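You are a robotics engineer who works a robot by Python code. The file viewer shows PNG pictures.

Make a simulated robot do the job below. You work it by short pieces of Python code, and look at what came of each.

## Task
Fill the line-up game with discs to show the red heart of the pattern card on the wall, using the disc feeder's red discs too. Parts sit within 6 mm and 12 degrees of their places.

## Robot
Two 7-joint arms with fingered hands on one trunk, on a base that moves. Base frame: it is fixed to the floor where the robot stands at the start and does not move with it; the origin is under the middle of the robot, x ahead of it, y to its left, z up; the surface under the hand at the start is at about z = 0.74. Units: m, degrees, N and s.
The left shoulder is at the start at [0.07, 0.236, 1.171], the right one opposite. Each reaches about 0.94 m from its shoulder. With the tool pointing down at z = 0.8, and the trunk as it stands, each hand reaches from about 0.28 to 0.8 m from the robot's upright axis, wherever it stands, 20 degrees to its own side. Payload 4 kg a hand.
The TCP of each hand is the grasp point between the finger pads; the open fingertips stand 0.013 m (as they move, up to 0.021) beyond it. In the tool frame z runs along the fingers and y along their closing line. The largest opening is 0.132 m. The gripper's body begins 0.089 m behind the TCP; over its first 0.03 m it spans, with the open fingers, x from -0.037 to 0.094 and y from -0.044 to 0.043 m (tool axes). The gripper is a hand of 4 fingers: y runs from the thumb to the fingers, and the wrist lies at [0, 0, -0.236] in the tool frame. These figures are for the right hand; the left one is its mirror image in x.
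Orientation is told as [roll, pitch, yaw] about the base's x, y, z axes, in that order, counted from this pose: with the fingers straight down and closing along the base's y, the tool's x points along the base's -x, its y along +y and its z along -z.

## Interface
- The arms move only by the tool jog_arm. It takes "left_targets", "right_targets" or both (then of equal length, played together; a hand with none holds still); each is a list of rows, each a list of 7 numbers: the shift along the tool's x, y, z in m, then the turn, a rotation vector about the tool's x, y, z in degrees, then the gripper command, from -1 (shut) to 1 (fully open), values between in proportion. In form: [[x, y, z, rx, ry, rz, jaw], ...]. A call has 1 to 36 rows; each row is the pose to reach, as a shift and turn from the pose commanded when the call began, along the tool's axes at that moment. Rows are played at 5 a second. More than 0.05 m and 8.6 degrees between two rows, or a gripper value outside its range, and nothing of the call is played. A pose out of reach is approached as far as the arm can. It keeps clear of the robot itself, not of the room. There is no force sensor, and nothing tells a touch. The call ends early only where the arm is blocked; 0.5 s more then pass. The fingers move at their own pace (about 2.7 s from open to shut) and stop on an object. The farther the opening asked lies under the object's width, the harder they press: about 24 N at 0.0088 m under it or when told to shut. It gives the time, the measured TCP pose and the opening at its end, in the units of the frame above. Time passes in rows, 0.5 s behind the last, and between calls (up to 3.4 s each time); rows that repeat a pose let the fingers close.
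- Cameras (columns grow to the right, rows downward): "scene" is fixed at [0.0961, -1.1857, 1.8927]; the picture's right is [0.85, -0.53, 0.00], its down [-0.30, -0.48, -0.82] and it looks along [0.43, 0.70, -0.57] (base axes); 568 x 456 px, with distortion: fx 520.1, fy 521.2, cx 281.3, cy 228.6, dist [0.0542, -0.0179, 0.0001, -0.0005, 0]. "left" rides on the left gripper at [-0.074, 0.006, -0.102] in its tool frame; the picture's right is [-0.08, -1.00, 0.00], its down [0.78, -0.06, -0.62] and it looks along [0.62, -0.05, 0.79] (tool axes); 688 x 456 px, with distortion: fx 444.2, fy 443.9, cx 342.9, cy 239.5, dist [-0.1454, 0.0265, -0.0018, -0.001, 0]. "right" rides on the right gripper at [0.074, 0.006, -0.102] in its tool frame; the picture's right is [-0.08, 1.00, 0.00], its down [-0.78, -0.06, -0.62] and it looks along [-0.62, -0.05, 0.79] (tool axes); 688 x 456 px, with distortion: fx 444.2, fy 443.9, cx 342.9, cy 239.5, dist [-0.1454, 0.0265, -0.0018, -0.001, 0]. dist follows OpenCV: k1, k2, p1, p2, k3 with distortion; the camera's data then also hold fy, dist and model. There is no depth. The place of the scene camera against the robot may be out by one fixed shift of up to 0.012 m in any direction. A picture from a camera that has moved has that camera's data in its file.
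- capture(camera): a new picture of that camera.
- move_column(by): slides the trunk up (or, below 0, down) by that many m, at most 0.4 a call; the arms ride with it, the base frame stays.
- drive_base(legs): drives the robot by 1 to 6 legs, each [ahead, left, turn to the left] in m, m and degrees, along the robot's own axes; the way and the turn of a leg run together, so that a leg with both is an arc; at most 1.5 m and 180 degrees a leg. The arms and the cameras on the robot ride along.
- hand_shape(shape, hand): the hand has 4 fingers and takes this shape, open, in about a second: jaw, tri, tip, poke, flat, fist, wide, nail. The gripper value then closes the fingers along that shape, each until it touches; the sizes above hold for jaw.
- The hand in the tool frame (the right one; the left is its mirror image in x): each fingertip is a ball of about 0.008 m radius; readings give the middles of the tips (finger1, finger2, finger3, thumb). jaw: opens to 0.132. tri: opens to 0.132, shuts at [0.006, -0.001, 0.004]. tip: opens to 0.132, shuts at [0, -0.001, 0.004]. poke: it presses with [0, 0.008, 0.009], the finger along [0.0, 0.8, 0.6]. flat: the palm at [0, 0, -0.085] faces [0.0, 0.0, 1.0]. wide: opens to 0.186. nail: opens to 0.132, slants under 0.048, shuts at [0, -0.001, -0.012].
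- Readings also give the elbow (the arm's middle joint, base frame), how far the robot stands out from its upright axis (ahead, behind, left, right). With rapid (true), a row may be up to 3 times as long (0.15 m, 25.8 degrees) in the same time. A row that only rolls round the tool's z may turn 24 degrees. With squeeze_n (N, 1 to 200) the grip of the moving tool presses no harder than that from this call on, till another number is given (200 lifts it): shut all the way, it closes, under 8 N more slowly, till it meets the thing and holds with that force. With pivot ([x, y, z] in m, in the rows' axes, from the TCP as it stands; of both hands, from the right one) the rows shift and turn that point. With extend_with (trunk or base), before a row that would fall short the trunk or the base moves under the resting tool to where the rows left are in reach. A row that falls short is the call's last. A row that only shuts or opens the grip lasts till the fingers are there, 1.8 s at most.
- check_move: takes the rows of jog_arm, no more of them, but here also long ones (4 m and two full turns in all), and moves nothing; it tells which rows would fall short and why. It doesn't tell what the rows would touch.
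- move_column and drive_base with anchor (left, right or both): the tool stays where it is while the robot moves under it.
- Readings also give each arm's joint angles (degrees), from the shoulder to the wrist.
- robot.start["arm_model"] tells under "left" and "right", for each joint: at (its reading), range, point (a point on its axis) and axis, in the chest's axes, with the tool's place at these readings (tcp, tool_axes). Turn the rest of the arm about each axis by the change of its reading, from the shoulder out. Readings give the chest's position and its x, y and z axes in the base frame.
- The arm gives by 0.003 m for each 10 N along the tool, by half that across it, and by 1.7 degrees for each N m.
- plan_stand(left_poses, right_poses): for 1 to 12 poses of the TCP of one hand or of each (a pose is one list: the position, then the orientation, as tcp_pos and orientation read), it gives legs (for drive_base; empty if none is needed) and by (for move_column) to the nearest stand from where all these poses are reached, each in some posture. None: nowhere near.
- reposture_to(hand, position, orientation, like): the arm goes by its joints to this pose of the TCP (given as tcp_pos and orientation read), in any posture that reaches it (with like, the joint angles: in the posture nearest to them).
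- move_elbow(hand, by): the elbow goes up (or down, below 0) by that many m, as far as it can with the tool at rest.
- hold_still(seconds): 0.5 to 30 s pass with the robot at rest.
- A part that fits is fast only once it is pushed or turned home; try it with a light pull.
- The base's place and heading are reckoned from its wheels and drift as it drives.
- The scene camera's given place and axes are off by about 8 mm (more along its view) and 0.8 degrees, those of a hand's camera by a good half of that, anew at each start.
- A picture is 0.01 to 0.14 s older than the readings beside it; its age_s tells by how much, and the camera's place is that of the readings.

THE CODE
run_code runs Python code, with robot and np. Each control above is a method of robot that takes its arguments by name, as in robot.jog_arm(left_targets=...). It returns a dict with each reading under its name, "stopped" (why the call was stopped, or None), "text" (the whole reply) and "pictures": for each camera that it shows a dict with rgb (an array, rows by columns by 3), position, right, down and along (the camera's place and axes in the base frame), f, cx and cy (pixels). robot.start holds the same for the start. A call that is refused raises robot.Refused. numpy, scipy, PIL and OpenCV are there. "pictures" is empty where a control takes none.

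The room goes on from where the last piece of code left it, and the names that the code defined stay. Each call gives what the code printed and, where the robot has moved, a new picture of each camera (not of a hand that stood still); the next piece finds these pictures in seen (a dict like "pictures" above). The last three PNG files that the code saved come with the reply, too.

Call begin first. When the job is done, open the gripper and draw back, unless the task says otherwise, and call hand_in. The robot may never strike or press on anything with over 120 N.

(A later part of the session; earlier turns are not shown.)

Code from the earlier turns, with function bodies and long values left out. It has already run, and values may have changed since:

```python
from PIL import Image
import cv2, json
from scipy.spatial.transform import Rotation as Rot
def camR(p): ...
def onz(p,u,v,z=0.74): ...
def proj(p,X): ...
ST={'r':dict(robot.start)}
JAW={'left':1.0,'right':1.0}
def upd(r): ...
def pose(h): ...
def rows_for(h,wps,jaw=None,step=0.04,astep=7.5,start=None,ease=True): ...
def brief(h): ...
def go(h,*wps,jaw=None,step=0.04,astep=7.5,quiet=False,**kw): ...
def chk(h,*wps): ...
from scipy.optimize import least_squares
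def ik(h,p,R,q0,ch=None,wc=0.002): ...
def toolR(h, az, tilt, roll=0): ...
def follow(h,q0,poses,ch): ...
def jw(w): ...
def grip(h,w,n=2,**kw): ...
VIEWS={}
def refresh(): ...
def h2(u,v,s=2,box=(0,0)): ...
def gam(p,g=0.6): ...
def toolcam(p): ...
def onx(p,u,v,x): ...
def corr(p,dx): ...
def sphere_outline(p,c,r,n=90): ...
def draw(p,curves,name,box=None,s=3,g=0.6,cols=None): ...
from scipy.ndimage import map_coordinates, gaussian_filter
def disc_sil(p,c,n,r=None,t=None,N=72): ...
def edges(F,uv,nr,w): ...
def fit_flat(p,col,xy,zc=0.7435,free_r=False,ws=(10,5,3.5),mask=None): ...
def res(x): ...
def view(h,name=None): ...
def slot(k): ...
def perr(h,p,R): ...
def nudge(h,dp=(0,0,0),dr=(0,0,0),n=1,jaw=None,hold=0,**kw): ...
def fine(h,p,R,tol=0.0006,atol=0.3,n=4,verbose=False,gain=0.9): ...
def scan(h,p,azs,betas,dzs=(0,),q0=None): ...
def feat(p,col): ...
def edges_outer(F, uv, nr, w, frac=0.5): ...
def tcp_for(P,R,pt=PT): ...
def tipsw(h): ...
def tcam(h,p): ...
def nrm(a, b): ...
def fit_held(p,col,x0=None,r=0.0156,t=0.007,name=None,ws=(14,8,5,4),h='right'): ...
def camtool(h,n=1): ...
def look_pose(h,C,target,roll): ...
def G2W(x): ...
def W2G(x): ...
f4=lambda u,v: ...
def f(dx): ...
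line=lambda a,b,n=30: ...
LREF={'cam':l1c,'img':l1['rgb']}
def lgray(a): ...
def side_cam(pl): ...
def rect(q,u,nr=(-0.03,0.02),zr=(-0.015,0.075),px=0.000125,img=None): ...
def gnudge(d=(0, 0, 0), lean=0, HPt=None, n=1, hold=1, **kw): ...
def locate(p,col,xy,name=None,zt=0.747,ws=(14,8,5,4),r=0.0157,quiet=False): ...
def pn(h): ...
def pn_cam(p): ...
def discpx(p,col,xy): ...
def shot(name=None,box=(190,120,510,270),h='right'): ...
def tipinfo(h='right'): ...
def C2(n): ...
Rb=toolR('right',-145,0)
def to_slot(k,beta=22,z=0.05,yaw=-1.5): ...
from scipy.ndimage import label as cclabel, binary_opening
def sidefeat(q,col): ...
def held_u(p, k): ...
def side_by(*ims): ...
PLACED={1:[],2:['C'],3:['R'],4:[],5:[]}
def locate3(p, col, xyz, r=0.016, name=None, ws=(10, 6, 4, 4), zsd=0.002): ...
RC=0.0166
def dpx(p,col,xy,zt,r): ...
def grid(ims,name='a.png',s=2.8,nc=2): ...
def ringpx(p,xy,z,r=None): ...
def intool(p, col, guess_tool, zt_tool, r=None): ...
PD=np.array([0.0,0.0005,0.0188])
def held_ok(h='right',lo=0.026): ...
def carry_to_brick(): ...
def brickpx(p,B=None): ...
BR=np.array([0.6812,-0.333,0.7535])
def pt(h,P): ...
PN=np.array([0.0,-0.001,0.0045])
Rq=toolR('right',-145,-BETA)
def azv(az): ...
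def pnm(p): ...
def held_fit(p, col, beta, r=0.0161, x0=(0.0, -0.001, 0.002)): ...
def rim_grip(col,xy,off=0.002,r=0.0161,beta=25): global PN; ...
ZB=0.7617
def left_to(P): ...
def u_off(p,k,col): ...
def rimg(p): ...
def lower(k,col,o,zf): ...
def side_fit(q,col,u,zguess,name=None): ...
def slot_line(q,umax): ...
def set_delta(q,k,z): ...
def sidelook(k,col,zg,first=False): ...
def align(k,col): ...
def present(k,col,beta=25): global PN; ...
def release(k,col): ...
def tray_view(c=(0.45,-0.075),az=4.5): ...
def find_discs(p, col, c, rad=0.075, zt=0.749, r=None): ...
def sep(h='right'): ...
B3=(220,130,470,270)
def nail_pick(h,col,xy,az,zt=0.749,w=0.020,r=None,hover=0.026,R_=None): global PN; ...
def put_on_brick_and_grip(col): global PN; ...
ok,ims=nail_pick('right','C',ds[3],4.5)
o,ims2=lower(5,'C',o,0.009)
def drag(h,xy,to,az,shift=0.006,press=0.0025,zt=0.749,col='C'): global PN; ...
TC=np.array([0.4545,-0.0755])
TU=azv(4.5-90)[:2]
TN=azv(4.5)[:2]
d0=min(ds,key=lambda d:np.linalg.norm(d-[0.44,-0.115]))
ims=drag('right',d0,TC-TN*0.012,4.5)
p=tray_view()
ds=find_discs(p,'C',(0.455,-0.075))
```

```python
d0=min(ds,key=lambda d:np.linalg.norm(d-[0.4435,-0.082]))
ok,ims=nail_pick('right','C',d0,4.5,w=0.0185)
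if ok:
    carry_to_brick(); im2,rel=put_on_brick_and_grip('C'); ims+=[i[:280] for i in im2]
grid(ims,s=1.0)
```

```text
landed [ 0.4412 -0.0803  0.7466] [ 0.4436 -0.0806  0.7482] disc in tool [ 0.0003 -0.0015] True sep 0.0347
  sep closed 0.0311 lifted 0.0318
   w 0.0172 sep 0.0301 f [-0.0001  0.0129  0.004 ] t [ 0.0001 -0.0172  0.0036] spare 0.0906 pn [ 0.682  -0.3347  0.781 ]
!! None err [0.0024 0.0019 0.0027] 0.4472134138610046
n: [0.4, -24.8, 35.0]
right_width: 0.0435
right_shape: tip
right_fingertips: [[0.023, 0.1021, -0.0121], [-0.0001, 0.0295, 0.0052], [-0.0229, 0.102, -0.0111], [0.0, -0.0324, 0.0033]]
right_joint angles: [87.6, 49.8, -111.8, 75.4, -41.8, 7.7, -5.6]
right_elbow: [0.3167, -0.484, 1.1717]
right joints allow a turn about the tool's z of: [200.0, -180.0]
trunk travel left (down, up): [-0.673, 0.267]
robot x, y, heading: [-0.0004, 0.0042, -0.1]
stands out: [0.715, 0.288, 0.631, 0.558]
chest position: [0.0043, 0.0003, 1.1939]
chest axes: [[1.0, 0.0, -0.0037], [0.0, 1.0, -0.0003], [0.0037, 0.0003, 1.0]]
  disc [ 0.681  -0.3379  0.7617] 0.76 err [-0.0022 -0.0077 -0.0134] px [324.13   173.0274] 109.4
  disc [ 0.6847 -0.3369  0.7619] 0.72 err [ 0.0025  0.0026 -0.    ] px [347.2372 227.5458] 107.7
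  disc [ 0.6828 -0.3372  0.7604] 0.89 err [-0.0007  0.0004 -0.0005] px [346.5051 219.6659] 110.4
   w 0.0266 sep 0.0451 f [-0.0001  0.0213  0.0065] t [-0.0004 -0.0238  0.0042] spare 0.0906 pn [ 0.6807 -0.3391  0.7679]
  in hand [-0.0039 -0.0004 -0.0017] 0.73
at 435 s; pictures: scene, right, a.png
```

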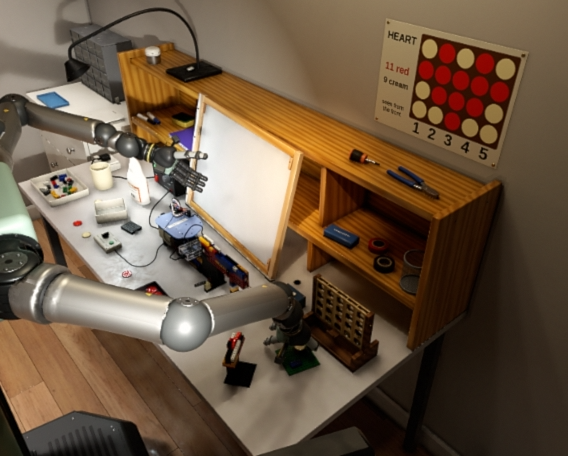

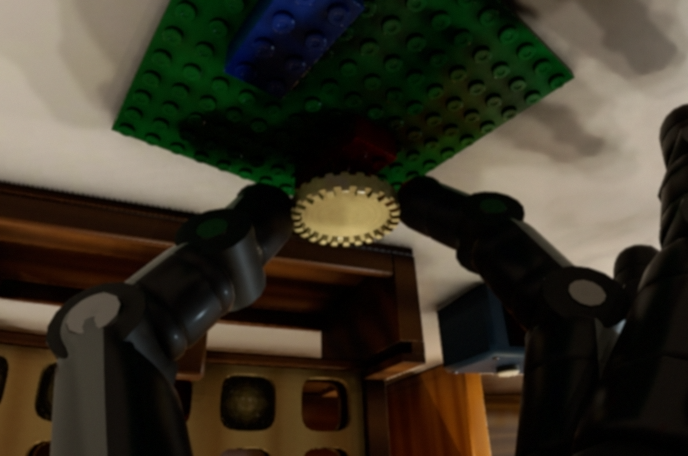

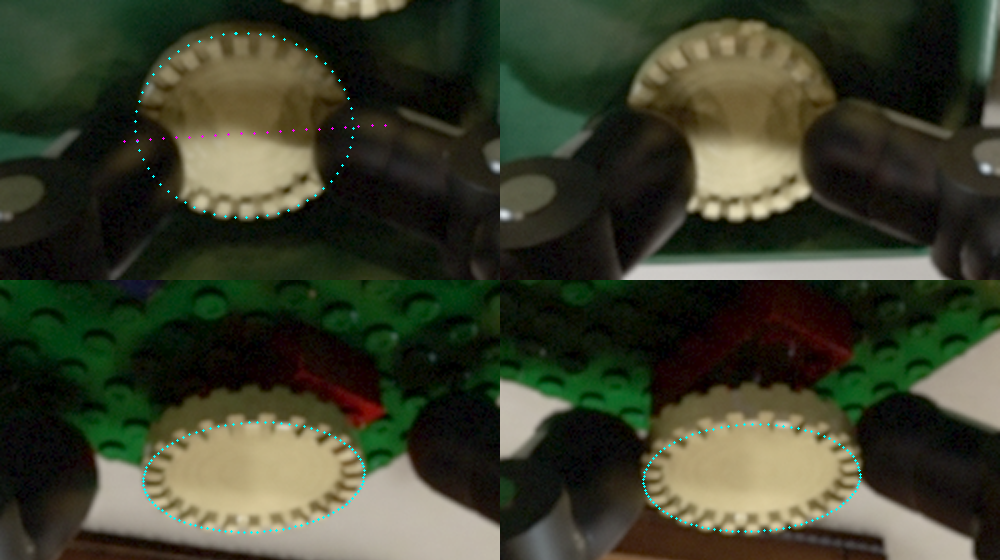

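```python
def go(h,*wps,jaw=None,step=0.04,astep=7.5,quiet=True,**kw):
    rows,pe,Re=rows_for(h,wps,jaw,step,astep)
    assert len(rows)<=36,len(rows)
    r=upd(robot.jog_arm(**{h+'_targets':rows},**kw))
    if jaw is not None: JAW[h]=jaw
    p,R=pose(h); e=p-pe; ea=np.degrees(np.linalg.norm(Rot.from_matrix(R@Re.T).as_rotvec()))
    bad=[l for l in r['text'].split('\n') if 'out of reach' in l or 'blocked' in l]
    if not quiet: brief(h)
    if r['stopped'] or bad or np.linalg.norm(e)>0.008 or ea>2.5: raise RuntimeError(f"move off: {r['stopped']} {bad} {e} {ea}")
    return r
def side_cam(pl):
    ref=LREF['cam']; pts=proj(ref,G2W([[-0.106,0,-0.17],[-0.106,0,-0.028]])); u0,u1=int(pts[0,0]),int(pts[1,0]); v0,v1=int(pts[:,1].min()-50),int(pts[:,1].max()+50)
    T=lgray(LREF['img'])[v0:v1,u0:u1]; I=lgray(pl['rgb'])
    m=cv2.matchTemplate(I[v0-20:v1+20,u0-20:u1+20],T,cv2.TM_CCOEFF_NORMED); iy,ix=np.unravel_index(m.argmax(),m.shape)
    W=np.array([[1,0,u0+ix-20],[0,1,v0+iy-20]],np.float32)
    cc,W=cv2.findTransformECC(T,I,W,cv2.MOTION_TRANSLATION,(3,60,1e-5),None,1)
    d=np.array([W[0,2]-u0,W[1,2]-v0]); dist=np.linalg.norm(G2W([-0.106,0,-0.04])-ref['position'])*0.97
    q=corr(ref,np.r_[-d*dist/444,0,0,0,0]); q['rgb']=pl['rgb']; q['shift']=d; q['cc']=cc; return q
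o,ims=present(1,'C')
o,ims2=lower(1,'C',o,0.010)
Image.fromarray(side_by(ims[0],*ims2)).save('a.png')
```

```text
slot line -0.13 mm from 21 shift [ 0.2388 -1.0114]
  side {'n': 0.0002, 'z': 0.0507, 'lean': 1.0708, 'thick': 0.0051, 'len': 0.0128} u 0.0006
  side {'n': -0.0002, 'z': 0.0222, 'lean': -0.396, 'thick': 0.0045, 'len': 0.0153} u -0.002
  side {'n': 0.0003, 'z': 0.0187, 'lean': -0.6169, 'thick': 0.0046, 'len': 0.0161}
  side {'n': 0.0001, 'z': 0.0106, 'lean': -0.6887, 'thick': 0.0055, 'len': 0.0135} tips z [0.0091 0.0101]
   w 0.0268 sep 0.0459 f [0.     0.0205 0.0055] t [-0.0001 -0.0254  0.0034] spare 0.0935 pn [ 0.7871 -0.2886  0.9347]
at 451 s; pictures: scene, right, left, a.png
```

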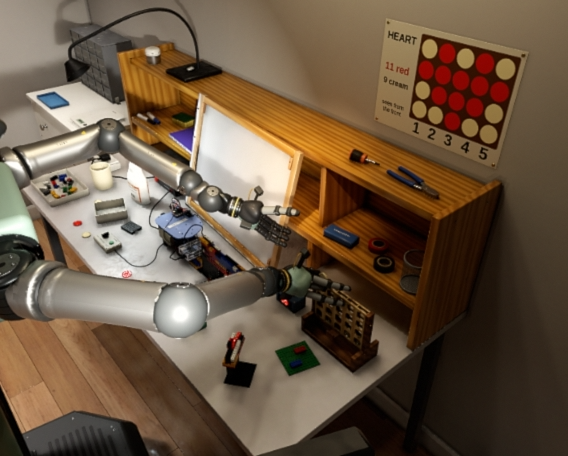

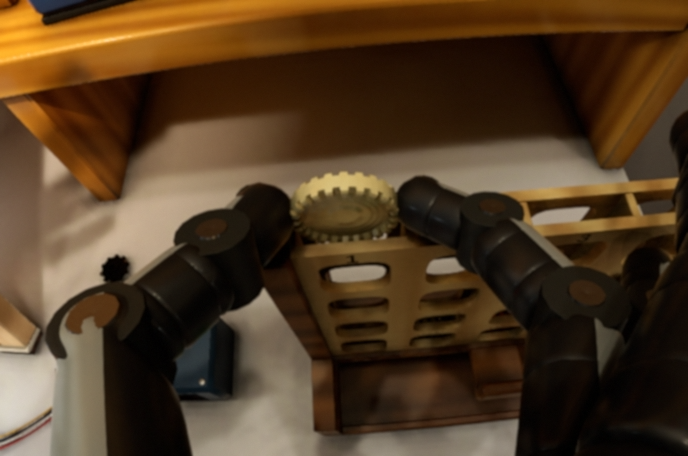

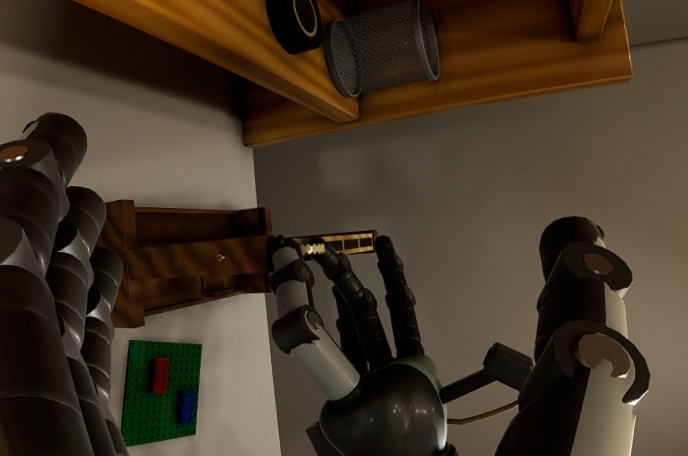

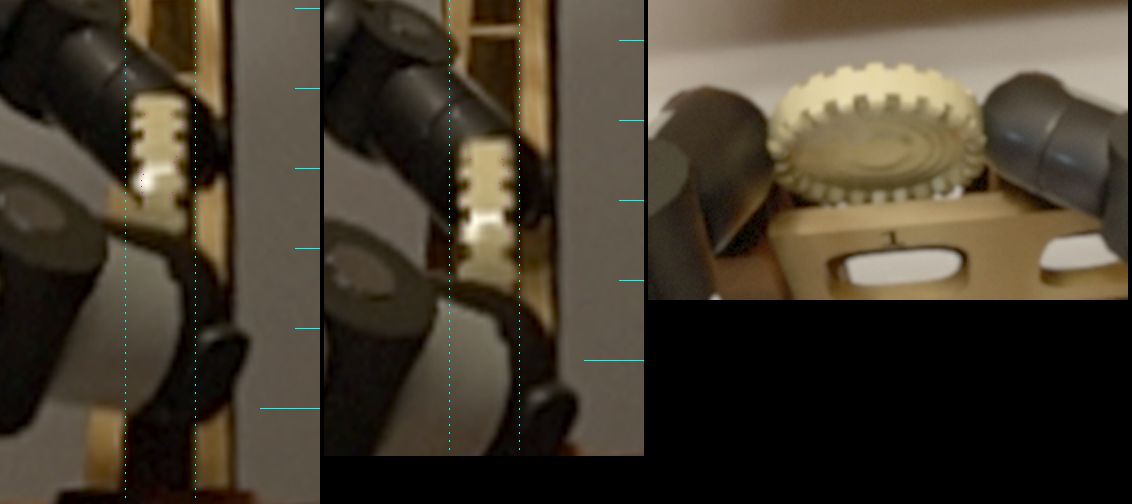

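```python
def brick_from_left(pl):
    q=side_cam(pl); a=q['rgb'].astype(float); M=((a[...,0]-a[...,1])/(a[...,0]+a[...,1]+15)>0.5)&(a[...,0]>60); M[:330]=0; M[:,:110]=0; M[:,240:]=0
    lab,nl=cclabel(M); k=np.bincount(lab.ravel())[1:].argmax()+1; v,u=np.nonzero(lab==k); P_=np.array([onz(q,a_,b_,0.751)[:2] for a_,b_ in zip(u,v)])
    w,V=np.linalg.eigh(np.cov(P_.T)); e=V[:,1]*np.sign(V[0,1]); return P_.mean(0),np.degrees(np.arctan2(e[1],e[0])),len(u)
for n in ('lo1','lo3'): print(n,brick_from_left(VIEWS[n]))
B0=brick_from_left(VIEWS['lo3']); BR0=np.array([0.6812,-0.333,0.7535])
def update_brick():
    global BR
    c,an,m=brick_from_left(view('left')); assert abs(m/B0[2]-1)<0.35,m
    BR=BR0+np.r_[c-B0[0],0]; print('  brick shift',((c-B0[0])*1000).round(1),'turn',round(an-B0[1],1))
a=release(1,'C'); update_brick()
p=tray_view((0.452,-0.06)); ds=find_discs(p,'C',(0.455,-0.06)); print(np.array(ds))
d0=min(ds,key=lambda d:np.linalg.norm(d-[0.4375,-0.018]))
ims=drag('right',d0,d0+TU*0.036+TN*0.003,4.5,press=0.0005)
p=tray_view((0.452,-0.06)); ds=find_discs(p,'C',(0.455,-0.06)); print(np.array(ds))
```

```text
lo1 (array([ 0.6797, -0.3336]), np.float64(-5.731936259184052), 413)
lo3 (array([ 0.681 , -0.3325]), np.float64(-6.0918900740952004), 415)
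  colour left between the fingers 0.24
  placed {1: ['C'], 2: ['C'], 3: ['R'], 4: ['C'], 5: ['C']}
  brick shift [ 1.2 -6.3] turn -2.1
[[ 0.4355 -0.0185]
 [ 0.4716 -0.0206]
 [ 0.4772 -0.0952]]
  pressed [ 0.4378 -0.0244  0.7502]
[[ 0.4388 -0.0527]
 [ 0.4743 -0.0542]
 [ 0.4803 -0.1283]]
at 470 s; pictures: scene, right, left
```

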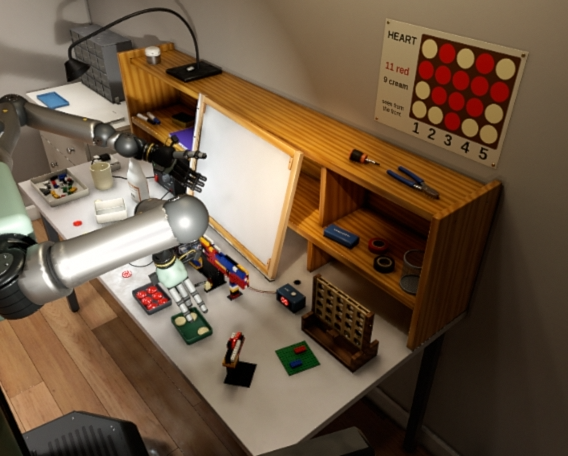

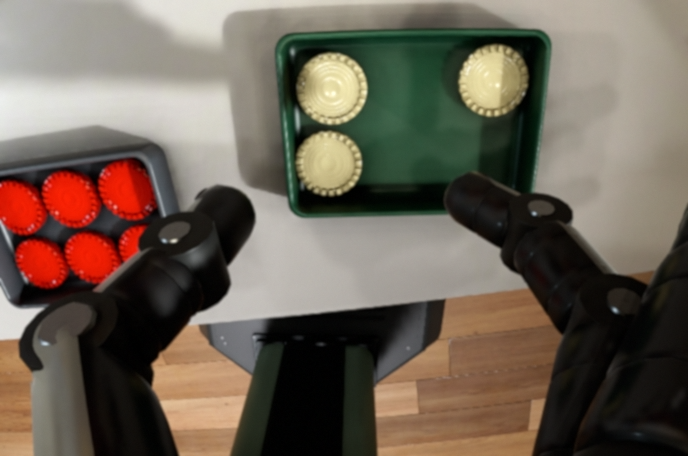

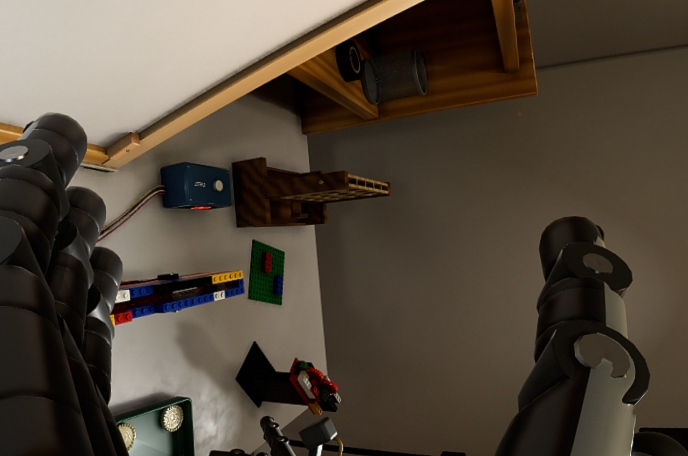

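```python
def fit_tray(p,c,az,kind='C',L=0.0585,W=0.0415,z=0.7605):
    a=gaussian_filter(p['rgb'].astype(float),(0.7,0.7,0)); F=-a[...,0]/255   # tray is dark in red against the desk
    x=np.array([c[0],c[1],az])
    def outline(y):
        n=azv(y[2]); u=azv(y[2]-90); C=np.r_[y[:2],z]; P_=[];N=[]
        for ax,ot,h1,h2_ in ((u,n,L,W),(n,u,W,L)):
            for sg in (1,-1):
                for t in np.linspace(-h2_+0.012,h2_-0.012,14): P_.append(C+sg*ax*h1+ot*t); N.append(sg*ax)
        return np.array(P_),np.array(N)
    for w in (25,12,6):
        P_,N=outline(x); uv=proj(p,P_); nr=proj(p,P_+N*0.001)-uv; nr/=np.linalg.norm(nr,axis=1)[:,None]
        E,gm=edges(F,uv,nr,w); ok=(gm>0.05)&(np.einsum('ij,ij->i',N,np.array(p['position'])-P_)<0.012)
        s=least_squares(lambda y:np.r_[np.einsum('ij,ij->i',proj(p,outline(y)[0])-E,nr)[ok],(y[:2]-c)*50],x,loss='cauchy',x_scale=[.001,.001,1]); x=s.x
    return x,proj(p,outline(x)[0])
tr,ol=fit_tray(p,np.array([0.459,-0.0905]),4.5); print(tr, 'orig',fit_tray(C2('t2'),np.array([0.4545,-0.075]),4.5)[0])
def drag2(h,d,tr,side,dist=0.034,trayshift=0.0,press=0.0015,zt=0.749,inset=0.003):
    # side 'thumb': thumb on the disc, finger outside the opposite end; side 'finger': the other way round
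    R_=toolR(h,tr[2],0) if len(tr)==3 else toolR(h,tr[3],0); y=R_[:2,1]; sg=1 if side=='thumb' else -1; mv=sg*y
    c=d+mv*inset; far=(tr[:2]-c)@mv+0.0595+0.0083+0.0035; w0=far-0.0172
    mid=c+mv*far/2; PM=np.array([0,-0.001,0.0127])
    go(h,(tcp_for([*mid,zt+0.03],R_,PM),R_,0.015),jaw=jw(w0)); nudge(h,hold=5,squeeze_n=12)
    i=3 if side=='thumb' else 1; rad=0.0083 if i==3 else 0.0078
    T=tipsw(h); nudge(h,np.r_[c-T[i,:2],zt+0.006+rad-T[i,2]],n=4,hold=1)
    T=tipsw(h); nudge(h,np.r_[(c-T[i,:2])*0.7,zt-press+rad-T[i,2]],n=3,hold=1); ims=[shot(box=(60,80,640,330),h=h)]; print('  pressed',tipsw(h)[[1,3]],sep(h))
    cl=dist+0.0035; n=int(np.ceil(cl/0.004)); arm=cl/2-0.0035-trayshift; pm,Rm=pose(h)
    rows=[[*map(float,Rm.T@np.r_[mv*arm*(j/n),0]),0,0,0,jw(w0-cl*j/n)] for j in range(1,n+1)]; rows+=[rows[-1]]*2
    r=upd(robot.jog_arm(**{h+'_targets':rows})); JAW[h]=rows[-1][6]; ims.append(shot(box=(60,80,640,330),h=h)); print('  dragged',tipsw(h)[[1,3]],r['stopped'])
    nudge(h,[0,0,0.006],hold=0); nudge(h,np.r_[mv*0.003,0.025],n=3); return ims
d0=min(ds,key=lambda d:np.linalg.norm(d-[0.4388,-0.0527]))
ims=drag2('right',d0,tr,'thumb',trayshift=0.015)
p=tray_view((0.452,-0.075)); ds=find_discs(p,'C',(0.455,-0.075)); tr,ol=fit_tray(p,tr[:2]+[-0.001,0.015],tr[2]); print(np.array(ds),tr)
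grid(ims,s=1.2)
```

```text
[ 0.4601 -0.0907  2.972 ] orig [ 0.4536 -0.0747  2.8127]
  pressed [[ 0.4445 -0.1603  0.7559]
 [ 0.4388 -0.0545  0.7594]] 0.10600000000000001
  dragged [[ 0.4451 -0.1463  0.7569]
 [ 0.4409 -0.0749  0.7592]] None
[[ 0.4391 -0.066 ]
 [ 0.4704 -0.0248]
 [ 0.4786 -0.1001]] [ 0.4576 -0.0634  4.191 ]
at 482 s; pictures: scene, right, a.png
```

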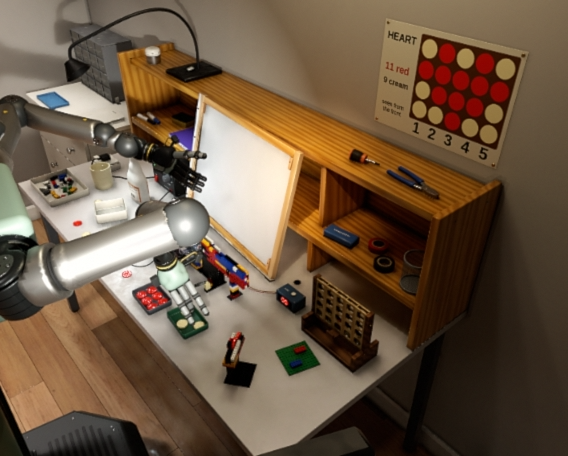

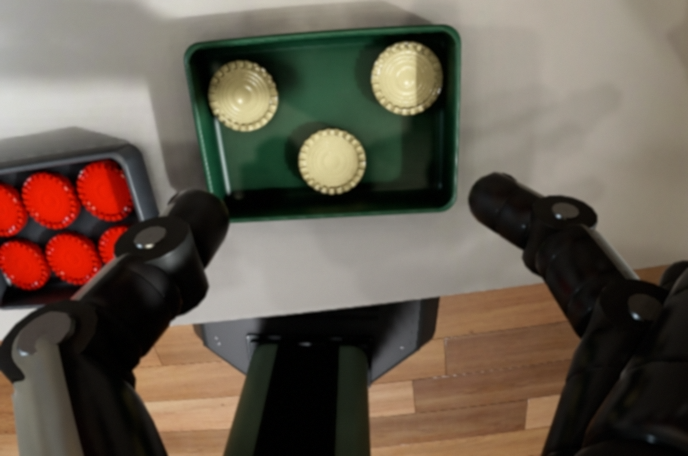

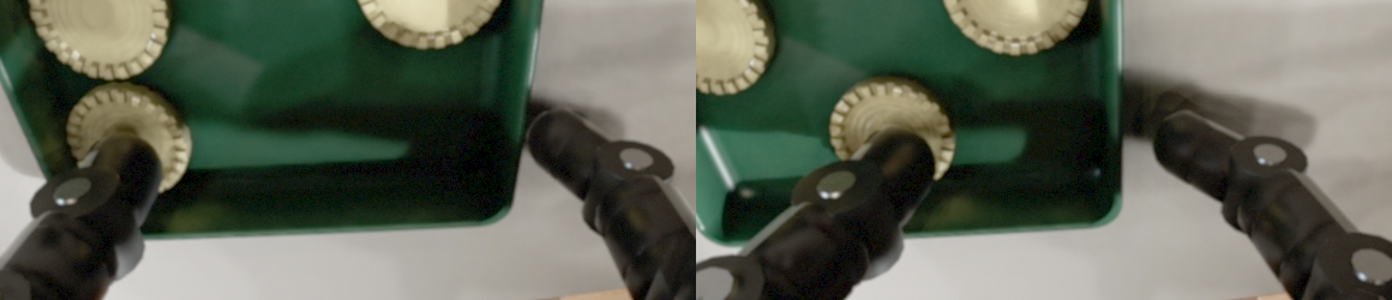

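```python
def grip_ok(rel): return sep()>0.043 and -0.0065<rel[0]<0.003 and abs(rel[2])<0.003
def put_on_brick_and_grip(col):
    global PN
    nudge('right',BR+[0,0,0.008]-pt('right',PD),n=3,hold=1)
    nudge('right',BR+[0,0,0.002]-pt('right',PD),n=2,hold=1); xy=pt('right',PD)[:2]
    nudge('right',jaw=jw(0.046),hold=5)
    PN=np.array([0.0,-0.001,0.0045])
    go('right',(pose('right')[0]+[0,0,0.008],None),(tcp_for([*xy,0.773],Rq,PN),Rq),step=0.01,astep=7)
    r=0.0161 if col=='C' else 0.0159
    p=view('right'); x,e,rg=locate3(p,col,[*xy,ZB],r=r,ws=(16,9,5,4,4),zsd=0.0012); d=x+azv(-145)*0.001-pn_cam(p); d[2]=-0.003; assert e<1.6 and np.linalg.norm(d)<0.015,(e,d)
    nudge('right',d,n=2,hold=1)
    return rim_grip(col,x[:2],off=0.001,r=r)
def full(col,xy,az,k,zt=0.749,w=0.020,zf=None):
    ok,ims=nail_pick('right',col,xy,az,zt=zt,w=w)
    if not ok: grid(ims,s=1.0); print('pick failed'); return
    carry_to_brick(); im2,rel=put_on_brick_and_grip(col)
    if not grip_ok(rel): grid(im2,s=1.2); print('poor grip'); return
    insert(col,k,zf)
PATTERN={1:'CCRC',2:'CRRR',3:'RRRC',4:'CRRR',5:'CCRC'}
def insert(col,k,zf=None):
    assert PATTERN[k][len(PLACED[k])]==col
    o,ims=present(k,col); o,ims2=lower(k,col,o,zf or (0.010 if k in (1,5) else 0.009))
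    Image.fromarray(side_by(*ims2)).save('a.png')
d0=min(ds,key=lambda d:np.linalg.norm(d-[0.439,-0.066]))
full('C',d0,4.0,1)
```

```text
landed [ 0.4407 -0.0674  0.7486] [ 0.4423 -0.0679  0.7482] disc in tool [-0.0013 -0.0016] True sep 0.0374
  sep closed 0.0318 lifted 0.0313
   w 0.0143 sep 0.0299 f [0.0011 0.0169 0.005 ] t [-0.0001 -0.013   0.0029] spare 0.0912 pn [ 0.6817 -0.3409  0.7781]
Traceback (most recent call last):
  File "code95", line 26, in <module>
    full('C',d0,4.0,1)
    ~~~~^^^^^^^^^^^^^^
  File "code95", line 17, in full
    carry_to_brick(); im2,rel=put_on_brick_and_grip(col)
                              ~~~~~~~~~~~~~~~~~~~~~^^^^^
  File "code95", line 11, in put_on_brick_and_grip
    p=view('right'); x,e,rg=locate3(p,col,[*xy,ZB],r=r,ws=(16,9,5,4,4),zsd=0.0012); d=x+azv(-145)*0.001-pn_cam(p); d[2]=-0.003; assert e<1.6 and np.linalg.norm(d)<0.015,(e,d)
                                                                                                                                       ^^^^^^^^^^^^^^^^^^^^^^^^^^^^^^^^^
AssertionError: (1.5340708876051927, array([-0.0199, -0.018 , -0.003 ]))
at 507 s; pictures: scene, right
```

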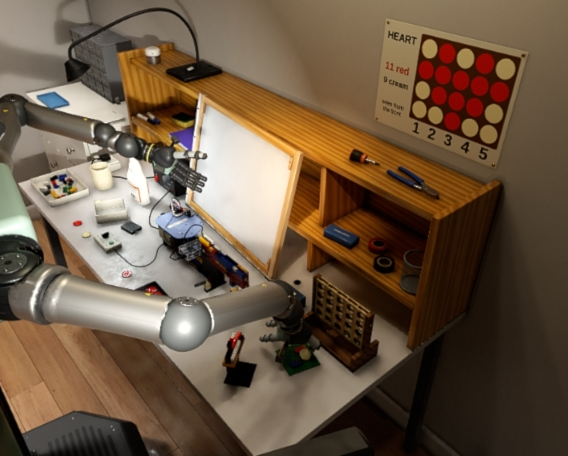

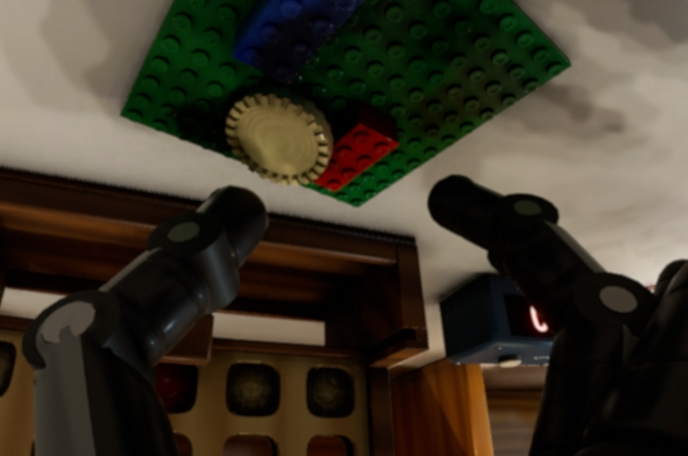

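```python
pa=view('right','lean1')
Rl=toolR('right',-98,10); go('right',(pose('right')[0]+[0,0,0.03],None,0.015),(tcp_for([0.68,-0.36,0.81],Rl,PN),Rl),step=0.02)
pb=view('right','lean2')
def ring3(p,c,n,r,N=72):
    n=n/np.linalg.norm(n); a=np.cross(n,[0,1,0.]);a/=np.linalg.norm(a);b=np.cross(n,a); t=np.linspace(0,2*np.pi,N,endpoint=False); rad=np.outer(np.cos(t),a)+np.outer(np.sin(t),b); return proj(p,c+r*rad),rad
def fit_pose(ps,col,x0,r=0.0162,ws=(20,12,6,4)):
    x=np.array(x0,float); nv=lambda y:np.array([y[3],y[4],1.])
    for w in ws:
        D_=[]
        for p in ps:
            uv,rad=ring3(p,x[:3],nv(x),r); tg=np.roll(uv,-1,0)-np.roll(uv,1,0); nr=np.c_[tg[:,1],-tg[:,0]]; nr/=np.linalg.norm(nr,axis=1)[:,None]; nr*=np.sign(np.einsum('ij,ij->i',nr,uv-uv.mean(0)))[:,None]
            v=p['position']-(x[:3]+r*rad); v/=np.linalg.norm(v,axis=1)[:,None]; E,gm=edges_outer(feat(p,'Rn' if col=='R' else 'C'),uv,nr,w)
            D_.append((p,E,nr,(np.einsum('ij,ij->i',v,rad)<0.2)&(gm>0.35*np.percentile(gm,80))))
        s=least_squares(lambda y:np.concatenate([np.einsum('ij,ij->i',ring3(p,y[:3],nv(y),r)[0]-E,nr)[ok] for p,E,nr,ok in D_]),x,loss='soft_l1',x_scale=[.001]*3+[.05]*2); x=s.x
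    n=nv(x); return x[:3],n/np.linalg.norm(n),float(np.median(np.abs(s.fun)))
c0_=onz(pa,279,140,0.757); print(c0_)
c,n,e=fit_pose([pa,pb],'C',[*c0_,-0.04,-0.35]); print(c,n,e,np.degrees(np.arccos(n[2])))
Image.fromarray(side_by(draw(pa,[ring3(pa,c,n,0.0162)[0]],None,(180,40,440,240),2),draw(pb,[ring3(pb,c,n,0.0162)[0]],None,(210,60,470,260),2))).save('a.png')
```

```text
[ 0.6824 -0.3618  0.757 ]
[ 0.6858 -0.3614  0.7559] [-0.0084 -0.3667  0.9303] 0.35697282207745723 21.51631212283613
at 510 s; pictures: scene, right, a.png
```

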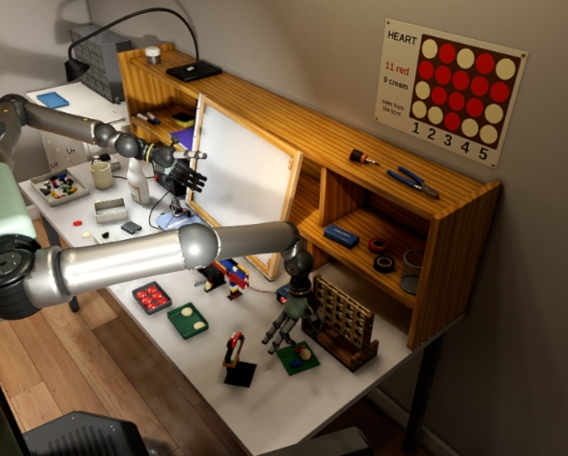

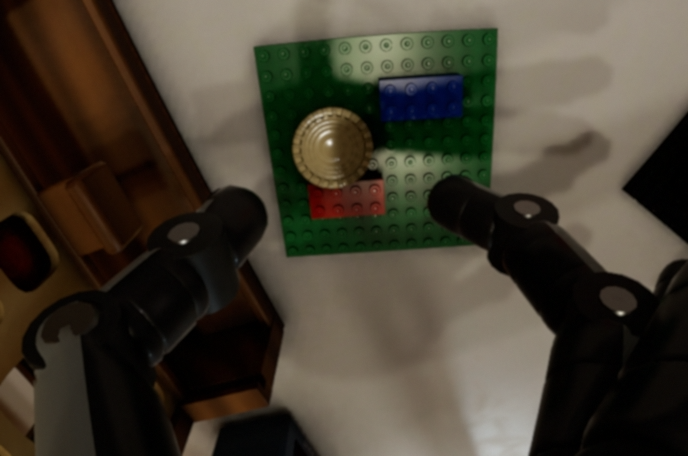

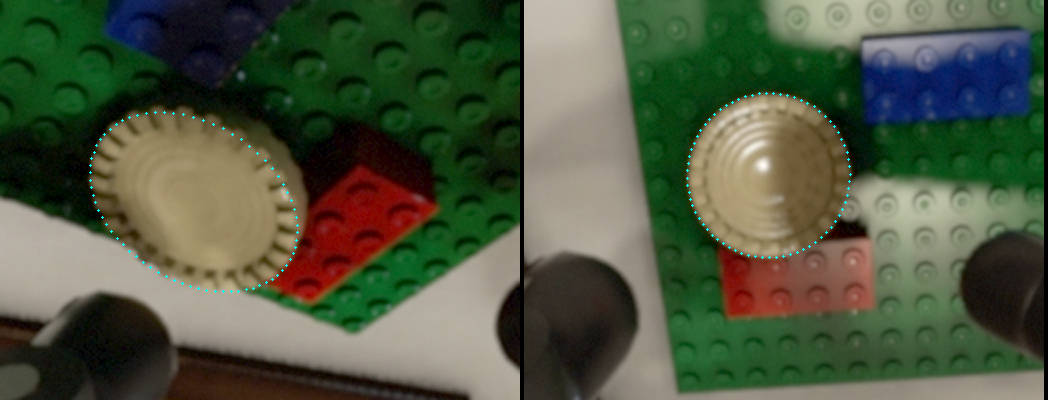

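```python
PN=np.array([0.0,-0.0015,0.0138]); Rl=toolR('right',-91.3,-21.5); print(Rl[:,2],n)
wps=[(tcp_for(c+n*0.02,Rl,PN),Rl,0.015)]; t=chk('right',*wps,(tcp_for(c,Rl,PN),Rl)); assert t.startswith('every'),t
go('right',*wps,jaw=jw(0.020)); nudge('right',hold=3,squeeze_n=3); ims=[]
for gap in (0.02,0.004):
    p=view('right'); c2,ok,rg=intool(p,'C',[0,-0.001],0.0138+gap,0.0162); print(c2,ok,(pn_cam(p)-c)@n)
    nudge('right',Rl@np.r_[c2-[0,-0.0015],0]*0.8-n*((pn_cam(p)-c)@n-(0.004 if gap>0.01 else 0)),n=3,hold=1)
nudge('right',-n*0.0035,n=2,hold=2); p=view('right'); c2,ok,rg=intool(p,'C',[0,-0.001],0.0118,0.0162); print(c2,ok,(pn_cam(p)-c)@n)
ims.append(draw(p,[rg,proj(tcam('right',p),[[0,y,0.0118] for y in np.linspace(-0.02,0.02,21)])],None,B3,2,cols=[(0,255,255),(255,0,255)]))
if abs(c2[0])<0.002:
    nudge('right',jaw=-1.0,hold=3,squeeze_n=3); nudge('right',hold=2); print(sep())
    nudge('right',n*0.009,n=5); nudge('right',[0,0,0.010],n=2,hold=2); print(sep())
    p=view('right'); ims.append(draw(p,[],None,B3,2))
grid(ims,s=1.1)
```

```text
[ 0.0083  0.3664 -0.9304] [-0.0084 -0.3667  0.9303]
[-0.0021 -0.0006] True 0.0185916439144209
[ 0.0008 -0.001 ] True 0.004684405210898223
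  disc C [-0.0042  0.0028] res 1.83 n 30 colour 0.29 False
[-0.0042 -0.0028] False -0.004026147628914732
at 516 s; pictures: scene, right, a.png
```

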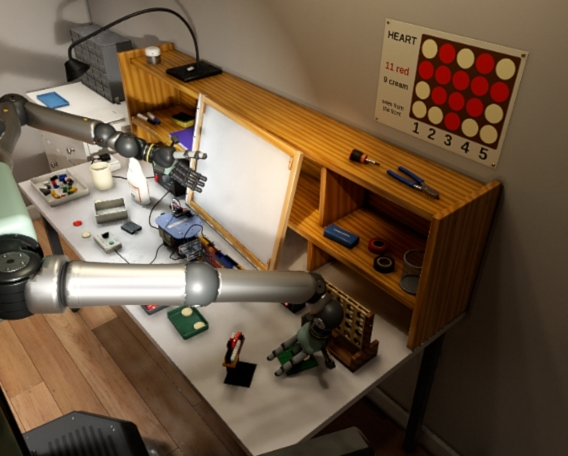

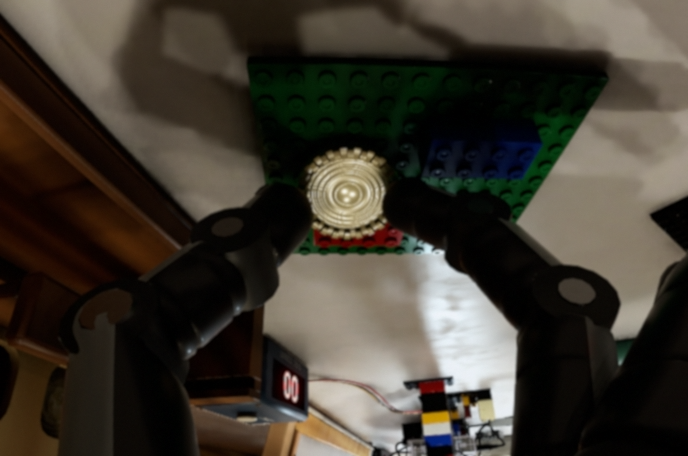

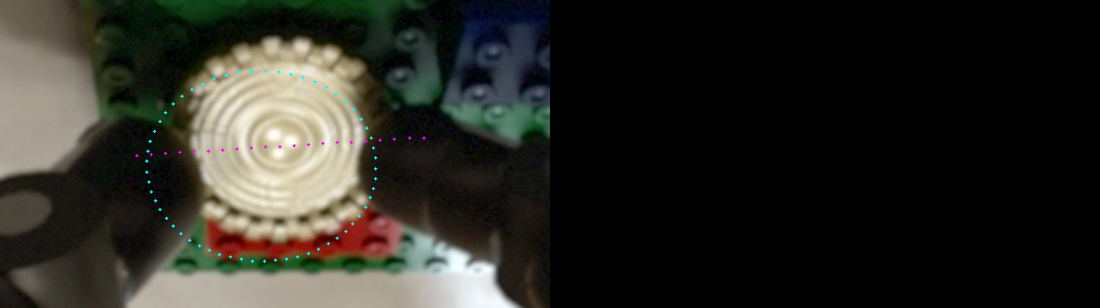

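```python
nudge('right',jaw=-1.0,hold=3,squeeze_n=3); nudge('right',hold=2); print(sep())
nudge('right',n*0.009,n=5); nudge('right',[0,0,0.012],n=2,hold=2); print(sep()); assert held_ok()
def brick_here(p):
    a=gaussian_filter(p['rgb'].astype(float),(0.7,0.7,0)); return a
def put_on_brick_and_grip(col):
    global PN
    nudge('right',BR+[0,0,0.008]-pt('right',PD),n=3,hold=1)
    p=view('right','pb0'); pdc=pt('right',PD)+0.5*(pn_cam(p)-pn('right'))
    nudge('right',BR+[0,0,0.0025]-pdc,n=2,hold=1); xy=pt('right',PD)[:2]; p=view('right','pb1')
    nudge('right',jaw=jw(0.024),hold=3); nudge('right',[0,0,0.006],hold=0)
    PN=np.array([0.0,-0.001,0.0045])
    go('right',(pose('right')[0]+[0,0,0.003],None),(tcp_for([*xy,0.775],Rq,PN),Rq),step=0.01,astep=7,jaw=jw(0.046))
    r=0.0161 if col=='C' else 0.0159
    p=view('right','pb2'); x,e,rg=locate3(p,col,[*xy,ZB],r=r,ws=(16,9,5,4,4),zsd=0.0012); d=x+azv(-145)*0.001-pn_cam(p); d[2]=-0.004; assert e<1.6 and np.linalg.norm(d)<0.015,(e,d)
    print('  on brick, off by',((x-BR)[:2]*1000).round(1))
    nudge('right',d,n=2,hold=1)
    return rim_grip(col,x[:2],off=0.001,r=r)
go('right',(tcp_for(BR+[0,0,0.03],Rb,PD),Rb),step=0.01,astep=6); assert held_ok()
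p=view('right','b1'); a=draw(p,[brickpx(p)],None,(220,50,470,260),2)
nudge('right',BR+[0,0,0.01]-pt('right',PD),n=3,hold=1); p=view('right','b1'); b=draw(p,[brickpx(p)],None,(220,50,470,260),2)
Image.fromarray(side_by(a,b)).save('a.png')
```

```text
0.0302
0.031100000000000003
at 525 s; pictures: scene, right, a.png
```

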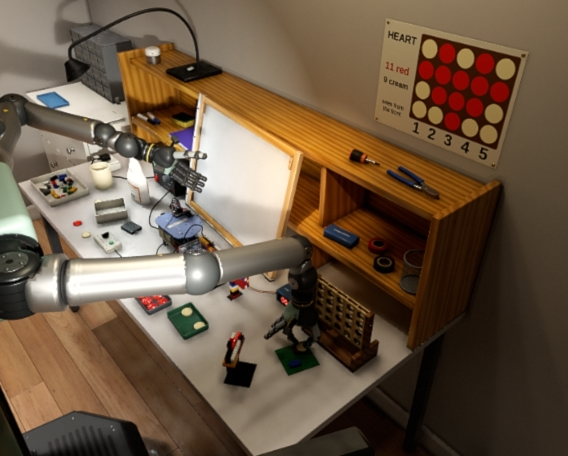

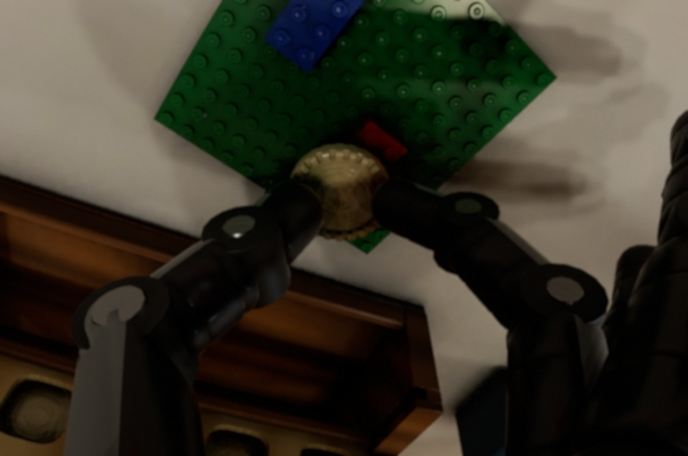

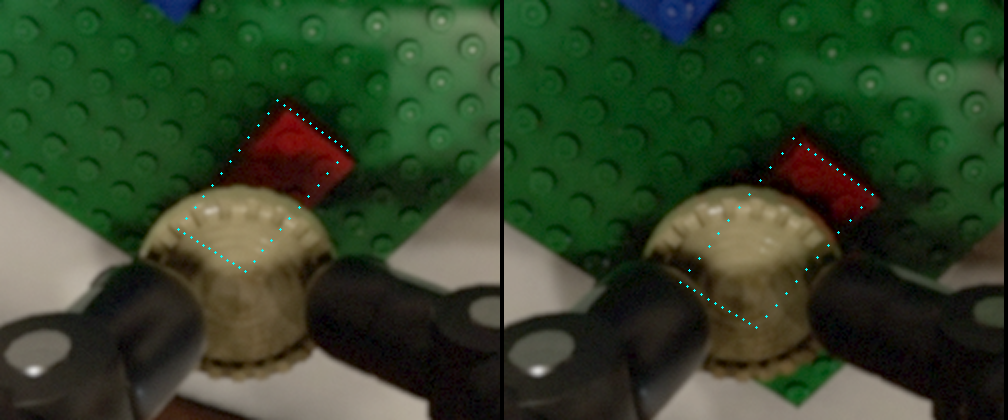

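```python
BAZ={'v':-7.0}
def tool_cam(p,P_):
    t=tcam(p['h'],p); Rt=camR(p)@camR(t).T; return np.array(p['position'])+Rt@(np.array(P_)-t['position'])
def brick_fit(p,held=True):
    F=feat(p,'R'); x=BR[:2].copy(); e1=azv(BAZ['v']); e2=azv(BAZ['v']+90); P_=[];N=[]
    for ax,ot,h1,h2_ in ((e1,e2,0.0159,0.0079),(e2,e1,0.0079,0.0159)):
        for sg in (1,-1):
            for t in np.arange(-h2_+0.0015,h2_-0.001,0.0012): P_.append(sg*ax*h1+ot*t); N.append(sg*ax)
    P_=np.array(P_);N=np.array(N); dc=proj(p,tool_cam(p,[0,0,0.0155]))[0]
    for w in (22,10,5):
        uv=proj(p,P_+np.r_[x,0.753]); nr=proj(p,P_+np.r_[x,0.753]+N*0.001)-uv; nr/=np.linalg.norm(nr,axis=1)[:,None]
        E,gm=edges(F,uv,nr,w); ok=gm>0.025
        if held: ok&=(np.linalg.norm(E-dc,axis=1)>60)&(E[:,1]<dc[1]-15)
        s=least_squares(lambda y:np.einsum('ij,ij->i',proj(p,P_+np.r_[y,0.753])-E,nr)[ok],x,loss='cauchy',x_scale=0.001); x=s.x
    return x,float(np.median(np.abs(s.fun))),int(ok.sum()),proj(p,P_+np.r_[x,0.753])
def put_on_brick_and_grip(col):
    global PN,BR
    for it in range(3):
        p=view('right','pb0'); x,e,m,ol=brick_fit(p); PDh=np.array([0,p['tips'][[1,3],1].mean()-0.001,0.0188]); c=tool_cam(p,PDh)
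        assert e<1.2 and m>10 and np.linalg.norm(x-BR[:2])<0.009,(x,e,m)
        d=np.r_[x,BR[2]+0.009]-c; print('  brick',x,round(e,2),m,'err',d)
        if np.linalg.norm(d[:2])<0.0025 and abs(d[2])<0.003: break
        nudge('right',d,n=3 if np.linalg.norm(d)>0.006 else 1,hold=1)
    im0=draw(p,[ol],None,(220,100,470,250),2); BR=np.r_[x,BR[2]]
    nudge('right',np.r_[d[:2]*0.7,BR[2]+0.0022-0.5*(c[2]+pt('right',PD)[2])],n=2,hold=1); xy=x
    nudge('right',jaw=jw(0.024),hold=3); nudge('right',[0,0,0.006],hold=0)
    PN=np.array([0.0,-0.001,0.0045])
    go('right',(pose('right')[0]+[0,0,0.003],None),(tcp_for([*xy,0.775],Rq,PN),Rq),step=0.01,astep=7,jaw=jw(0.046))
    r=0.0161 if col=='C' else 0.0159
    p=view('right','pb2'); x,e,rg=locate3(p,col,[*xy,ZB],r=r,ws=(16,9,5,4,4),zsd=0.0012); d=x+azv(-145)*0.001-pn_cam(p); d[2]=-0.004; assert e<1.6 and np.linalg.norm(d)<0.015,(e,d)
    print('  on brick, off by',((x-BR)[:2]*1000).round(1))
    nudge('right',d,n=2,hold=1)
    ims,rel=rim_grip(col,x[:2],off=0.001,r=r); return [im0]+ims,rel
ims,rel=put_on_brick_and_grip('C'); grid(ims,'b.png',s=0.9,nc=3)
if grip_ok(rel): insert('C',1)
```

```text
brick [ 0.6823 -0.3382] 0.16 18 err [-0.0032  0.0037  0.0013]
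Traceback (most recent call last):
  File "code99", line 35, in <module>
    ims,rel=put_on_brick_and_grip('C'); grid(ims,'b.png',s=0.9,nc=3)
            ~~~~~~~~~~~~~~~~~~~~~^^^^^
  File "code99", line 21, in put_on_brick_and_grip
    assert e<1.2 and m>10 and np.linalg.norm(x-BR[:2])<0.009,(x,e,m)
           ^^^^^^^^^^^^^^^^^^^^^^^^^^^^^^^^^^^^^^^^^^^^^^^^^
AssertionError: (array([ 0.6824, -0.3359]), 0.10146170316165651, 7)
at 525 s; pictures: scene, right
```

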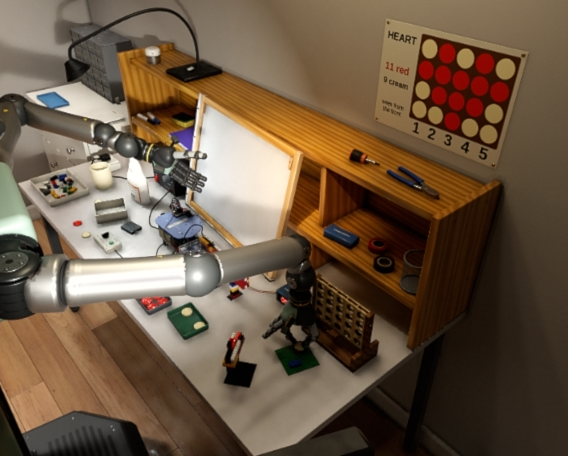

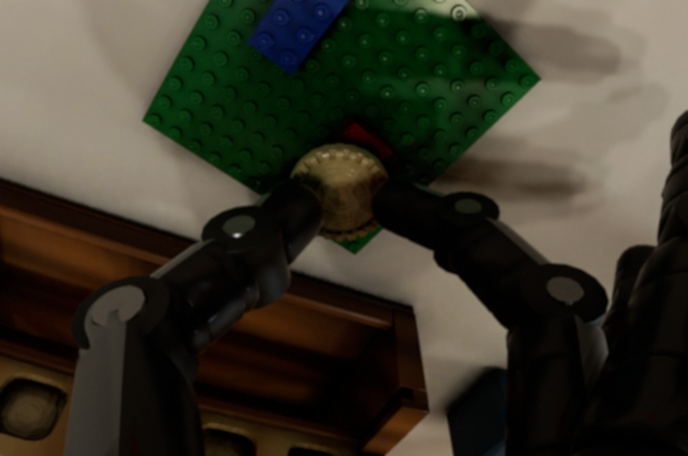

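```python
import inspect
def put_on_brick_and_grip(col,x0=None):
    global PN,BR
    x=None if x0 is None else np.array(x0)
    for it in range(3):
        p=view('right','pb0'); x2,e,m,ol=brick_fit(p); PDh=np.array([0,p['tips'][[1,3],1].mean()-0.001,0.0188]); c=tool_cam(p,PDh)
        if e<1.2 and m>10 and np.linalg.norm(x2-BR[:2])<0.009: x=x2
        assert x is not None,(x2,e,m)
        d=np.r_[x,BR[2]+0.009]-c; print('  brick',x,round(e,2),m,'err',d)
        if np.linalg.norm(d[:2])<0.0025 and abs(d[2])<0.003: break
        nudge('right',d,n=3 if np.linalg.norm(d)>0.006 else 1,hold=1)
    im0=draw(p,[ol],None,(220,100,470,250),2); BR=np.r_[x,BR[2]]
    nudge('right',np.r_[d[:2]*0.7,BR[2]+0.0022-0.5*(c[2]+pt('right',PD)[2])],n=2,hold=1); xy=x
    nudge('right',jaw=jw(0.024),hold=3); nudge('right',[0,0,0.006],hold=0)
    PN=np.array([0.0,-0.001,0.0045])
    go('right',(pose('right')[0]+[0,0,0.003],None),(tcp_for([*xy,0.775],Rq,PN),Rq),step=0.01,astep=7,jaw=jw(0.046))
    r=0.0161 if col=='C' else 0.0159
    p=view('right','pb2'); x,e,rg=locate3(p,col,[*xy,ZB],r=r,ws=(16,9,5,4,4),zsd=0.0012); d=x+azv(-145)*0.001-pn_cam(p); d[2]=-0.004; assert e<1.6 and np.linalg.norm(d)<0.015,(e,d)
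    print('  on brick, off by',((x-BR)[:2]*1000).round(1))
    nudge('right',d,n=2,hold=1)
    ims,rel=rim_grip(col,x[:2],off=0.001,r=r); return [im0]+ims,rel
ims,rel=put_on_brick_and_grip('C',x0=[0.6823,-0.337]); print(grip_ok(rel)); grid(ims,s=1.2)
```

```text
brick [ 0.6823 -0.337 ] 0.27 7 err [ 0.0009 -0.0006 -0.002 ]
  on brick, off by [ 2.2 -1.3]
  disc [ 0.684  -0.3388  0.7614] 0.73 err [-0.0007 -0.0003 -0.0123] px [342.9318 183.5437] 106.9
  disc [ 0.6847 -0.3404  0.7605] 0.85 err [ 0.0018 -0.0007 -0.0015] px [338.3557 217.8246] 109.6
  disc [ 0.6856 -0.3388  0.7602] 0.84 err [0.0007 0.0004 0.0001] px [343.8494 221.8693] 110.5
   w 0.0272 sep 0.0458 f [0.     0.0221 0.0051] t [-0.0002 -0.0237  0.0031] spare 0.0922 pn [ 0.682  -0.3387  0.7681]
  in hand [-0.002  -0.0015  0.0004] 0.67
True
at 536 s; pictures: scene, right, a.png
```

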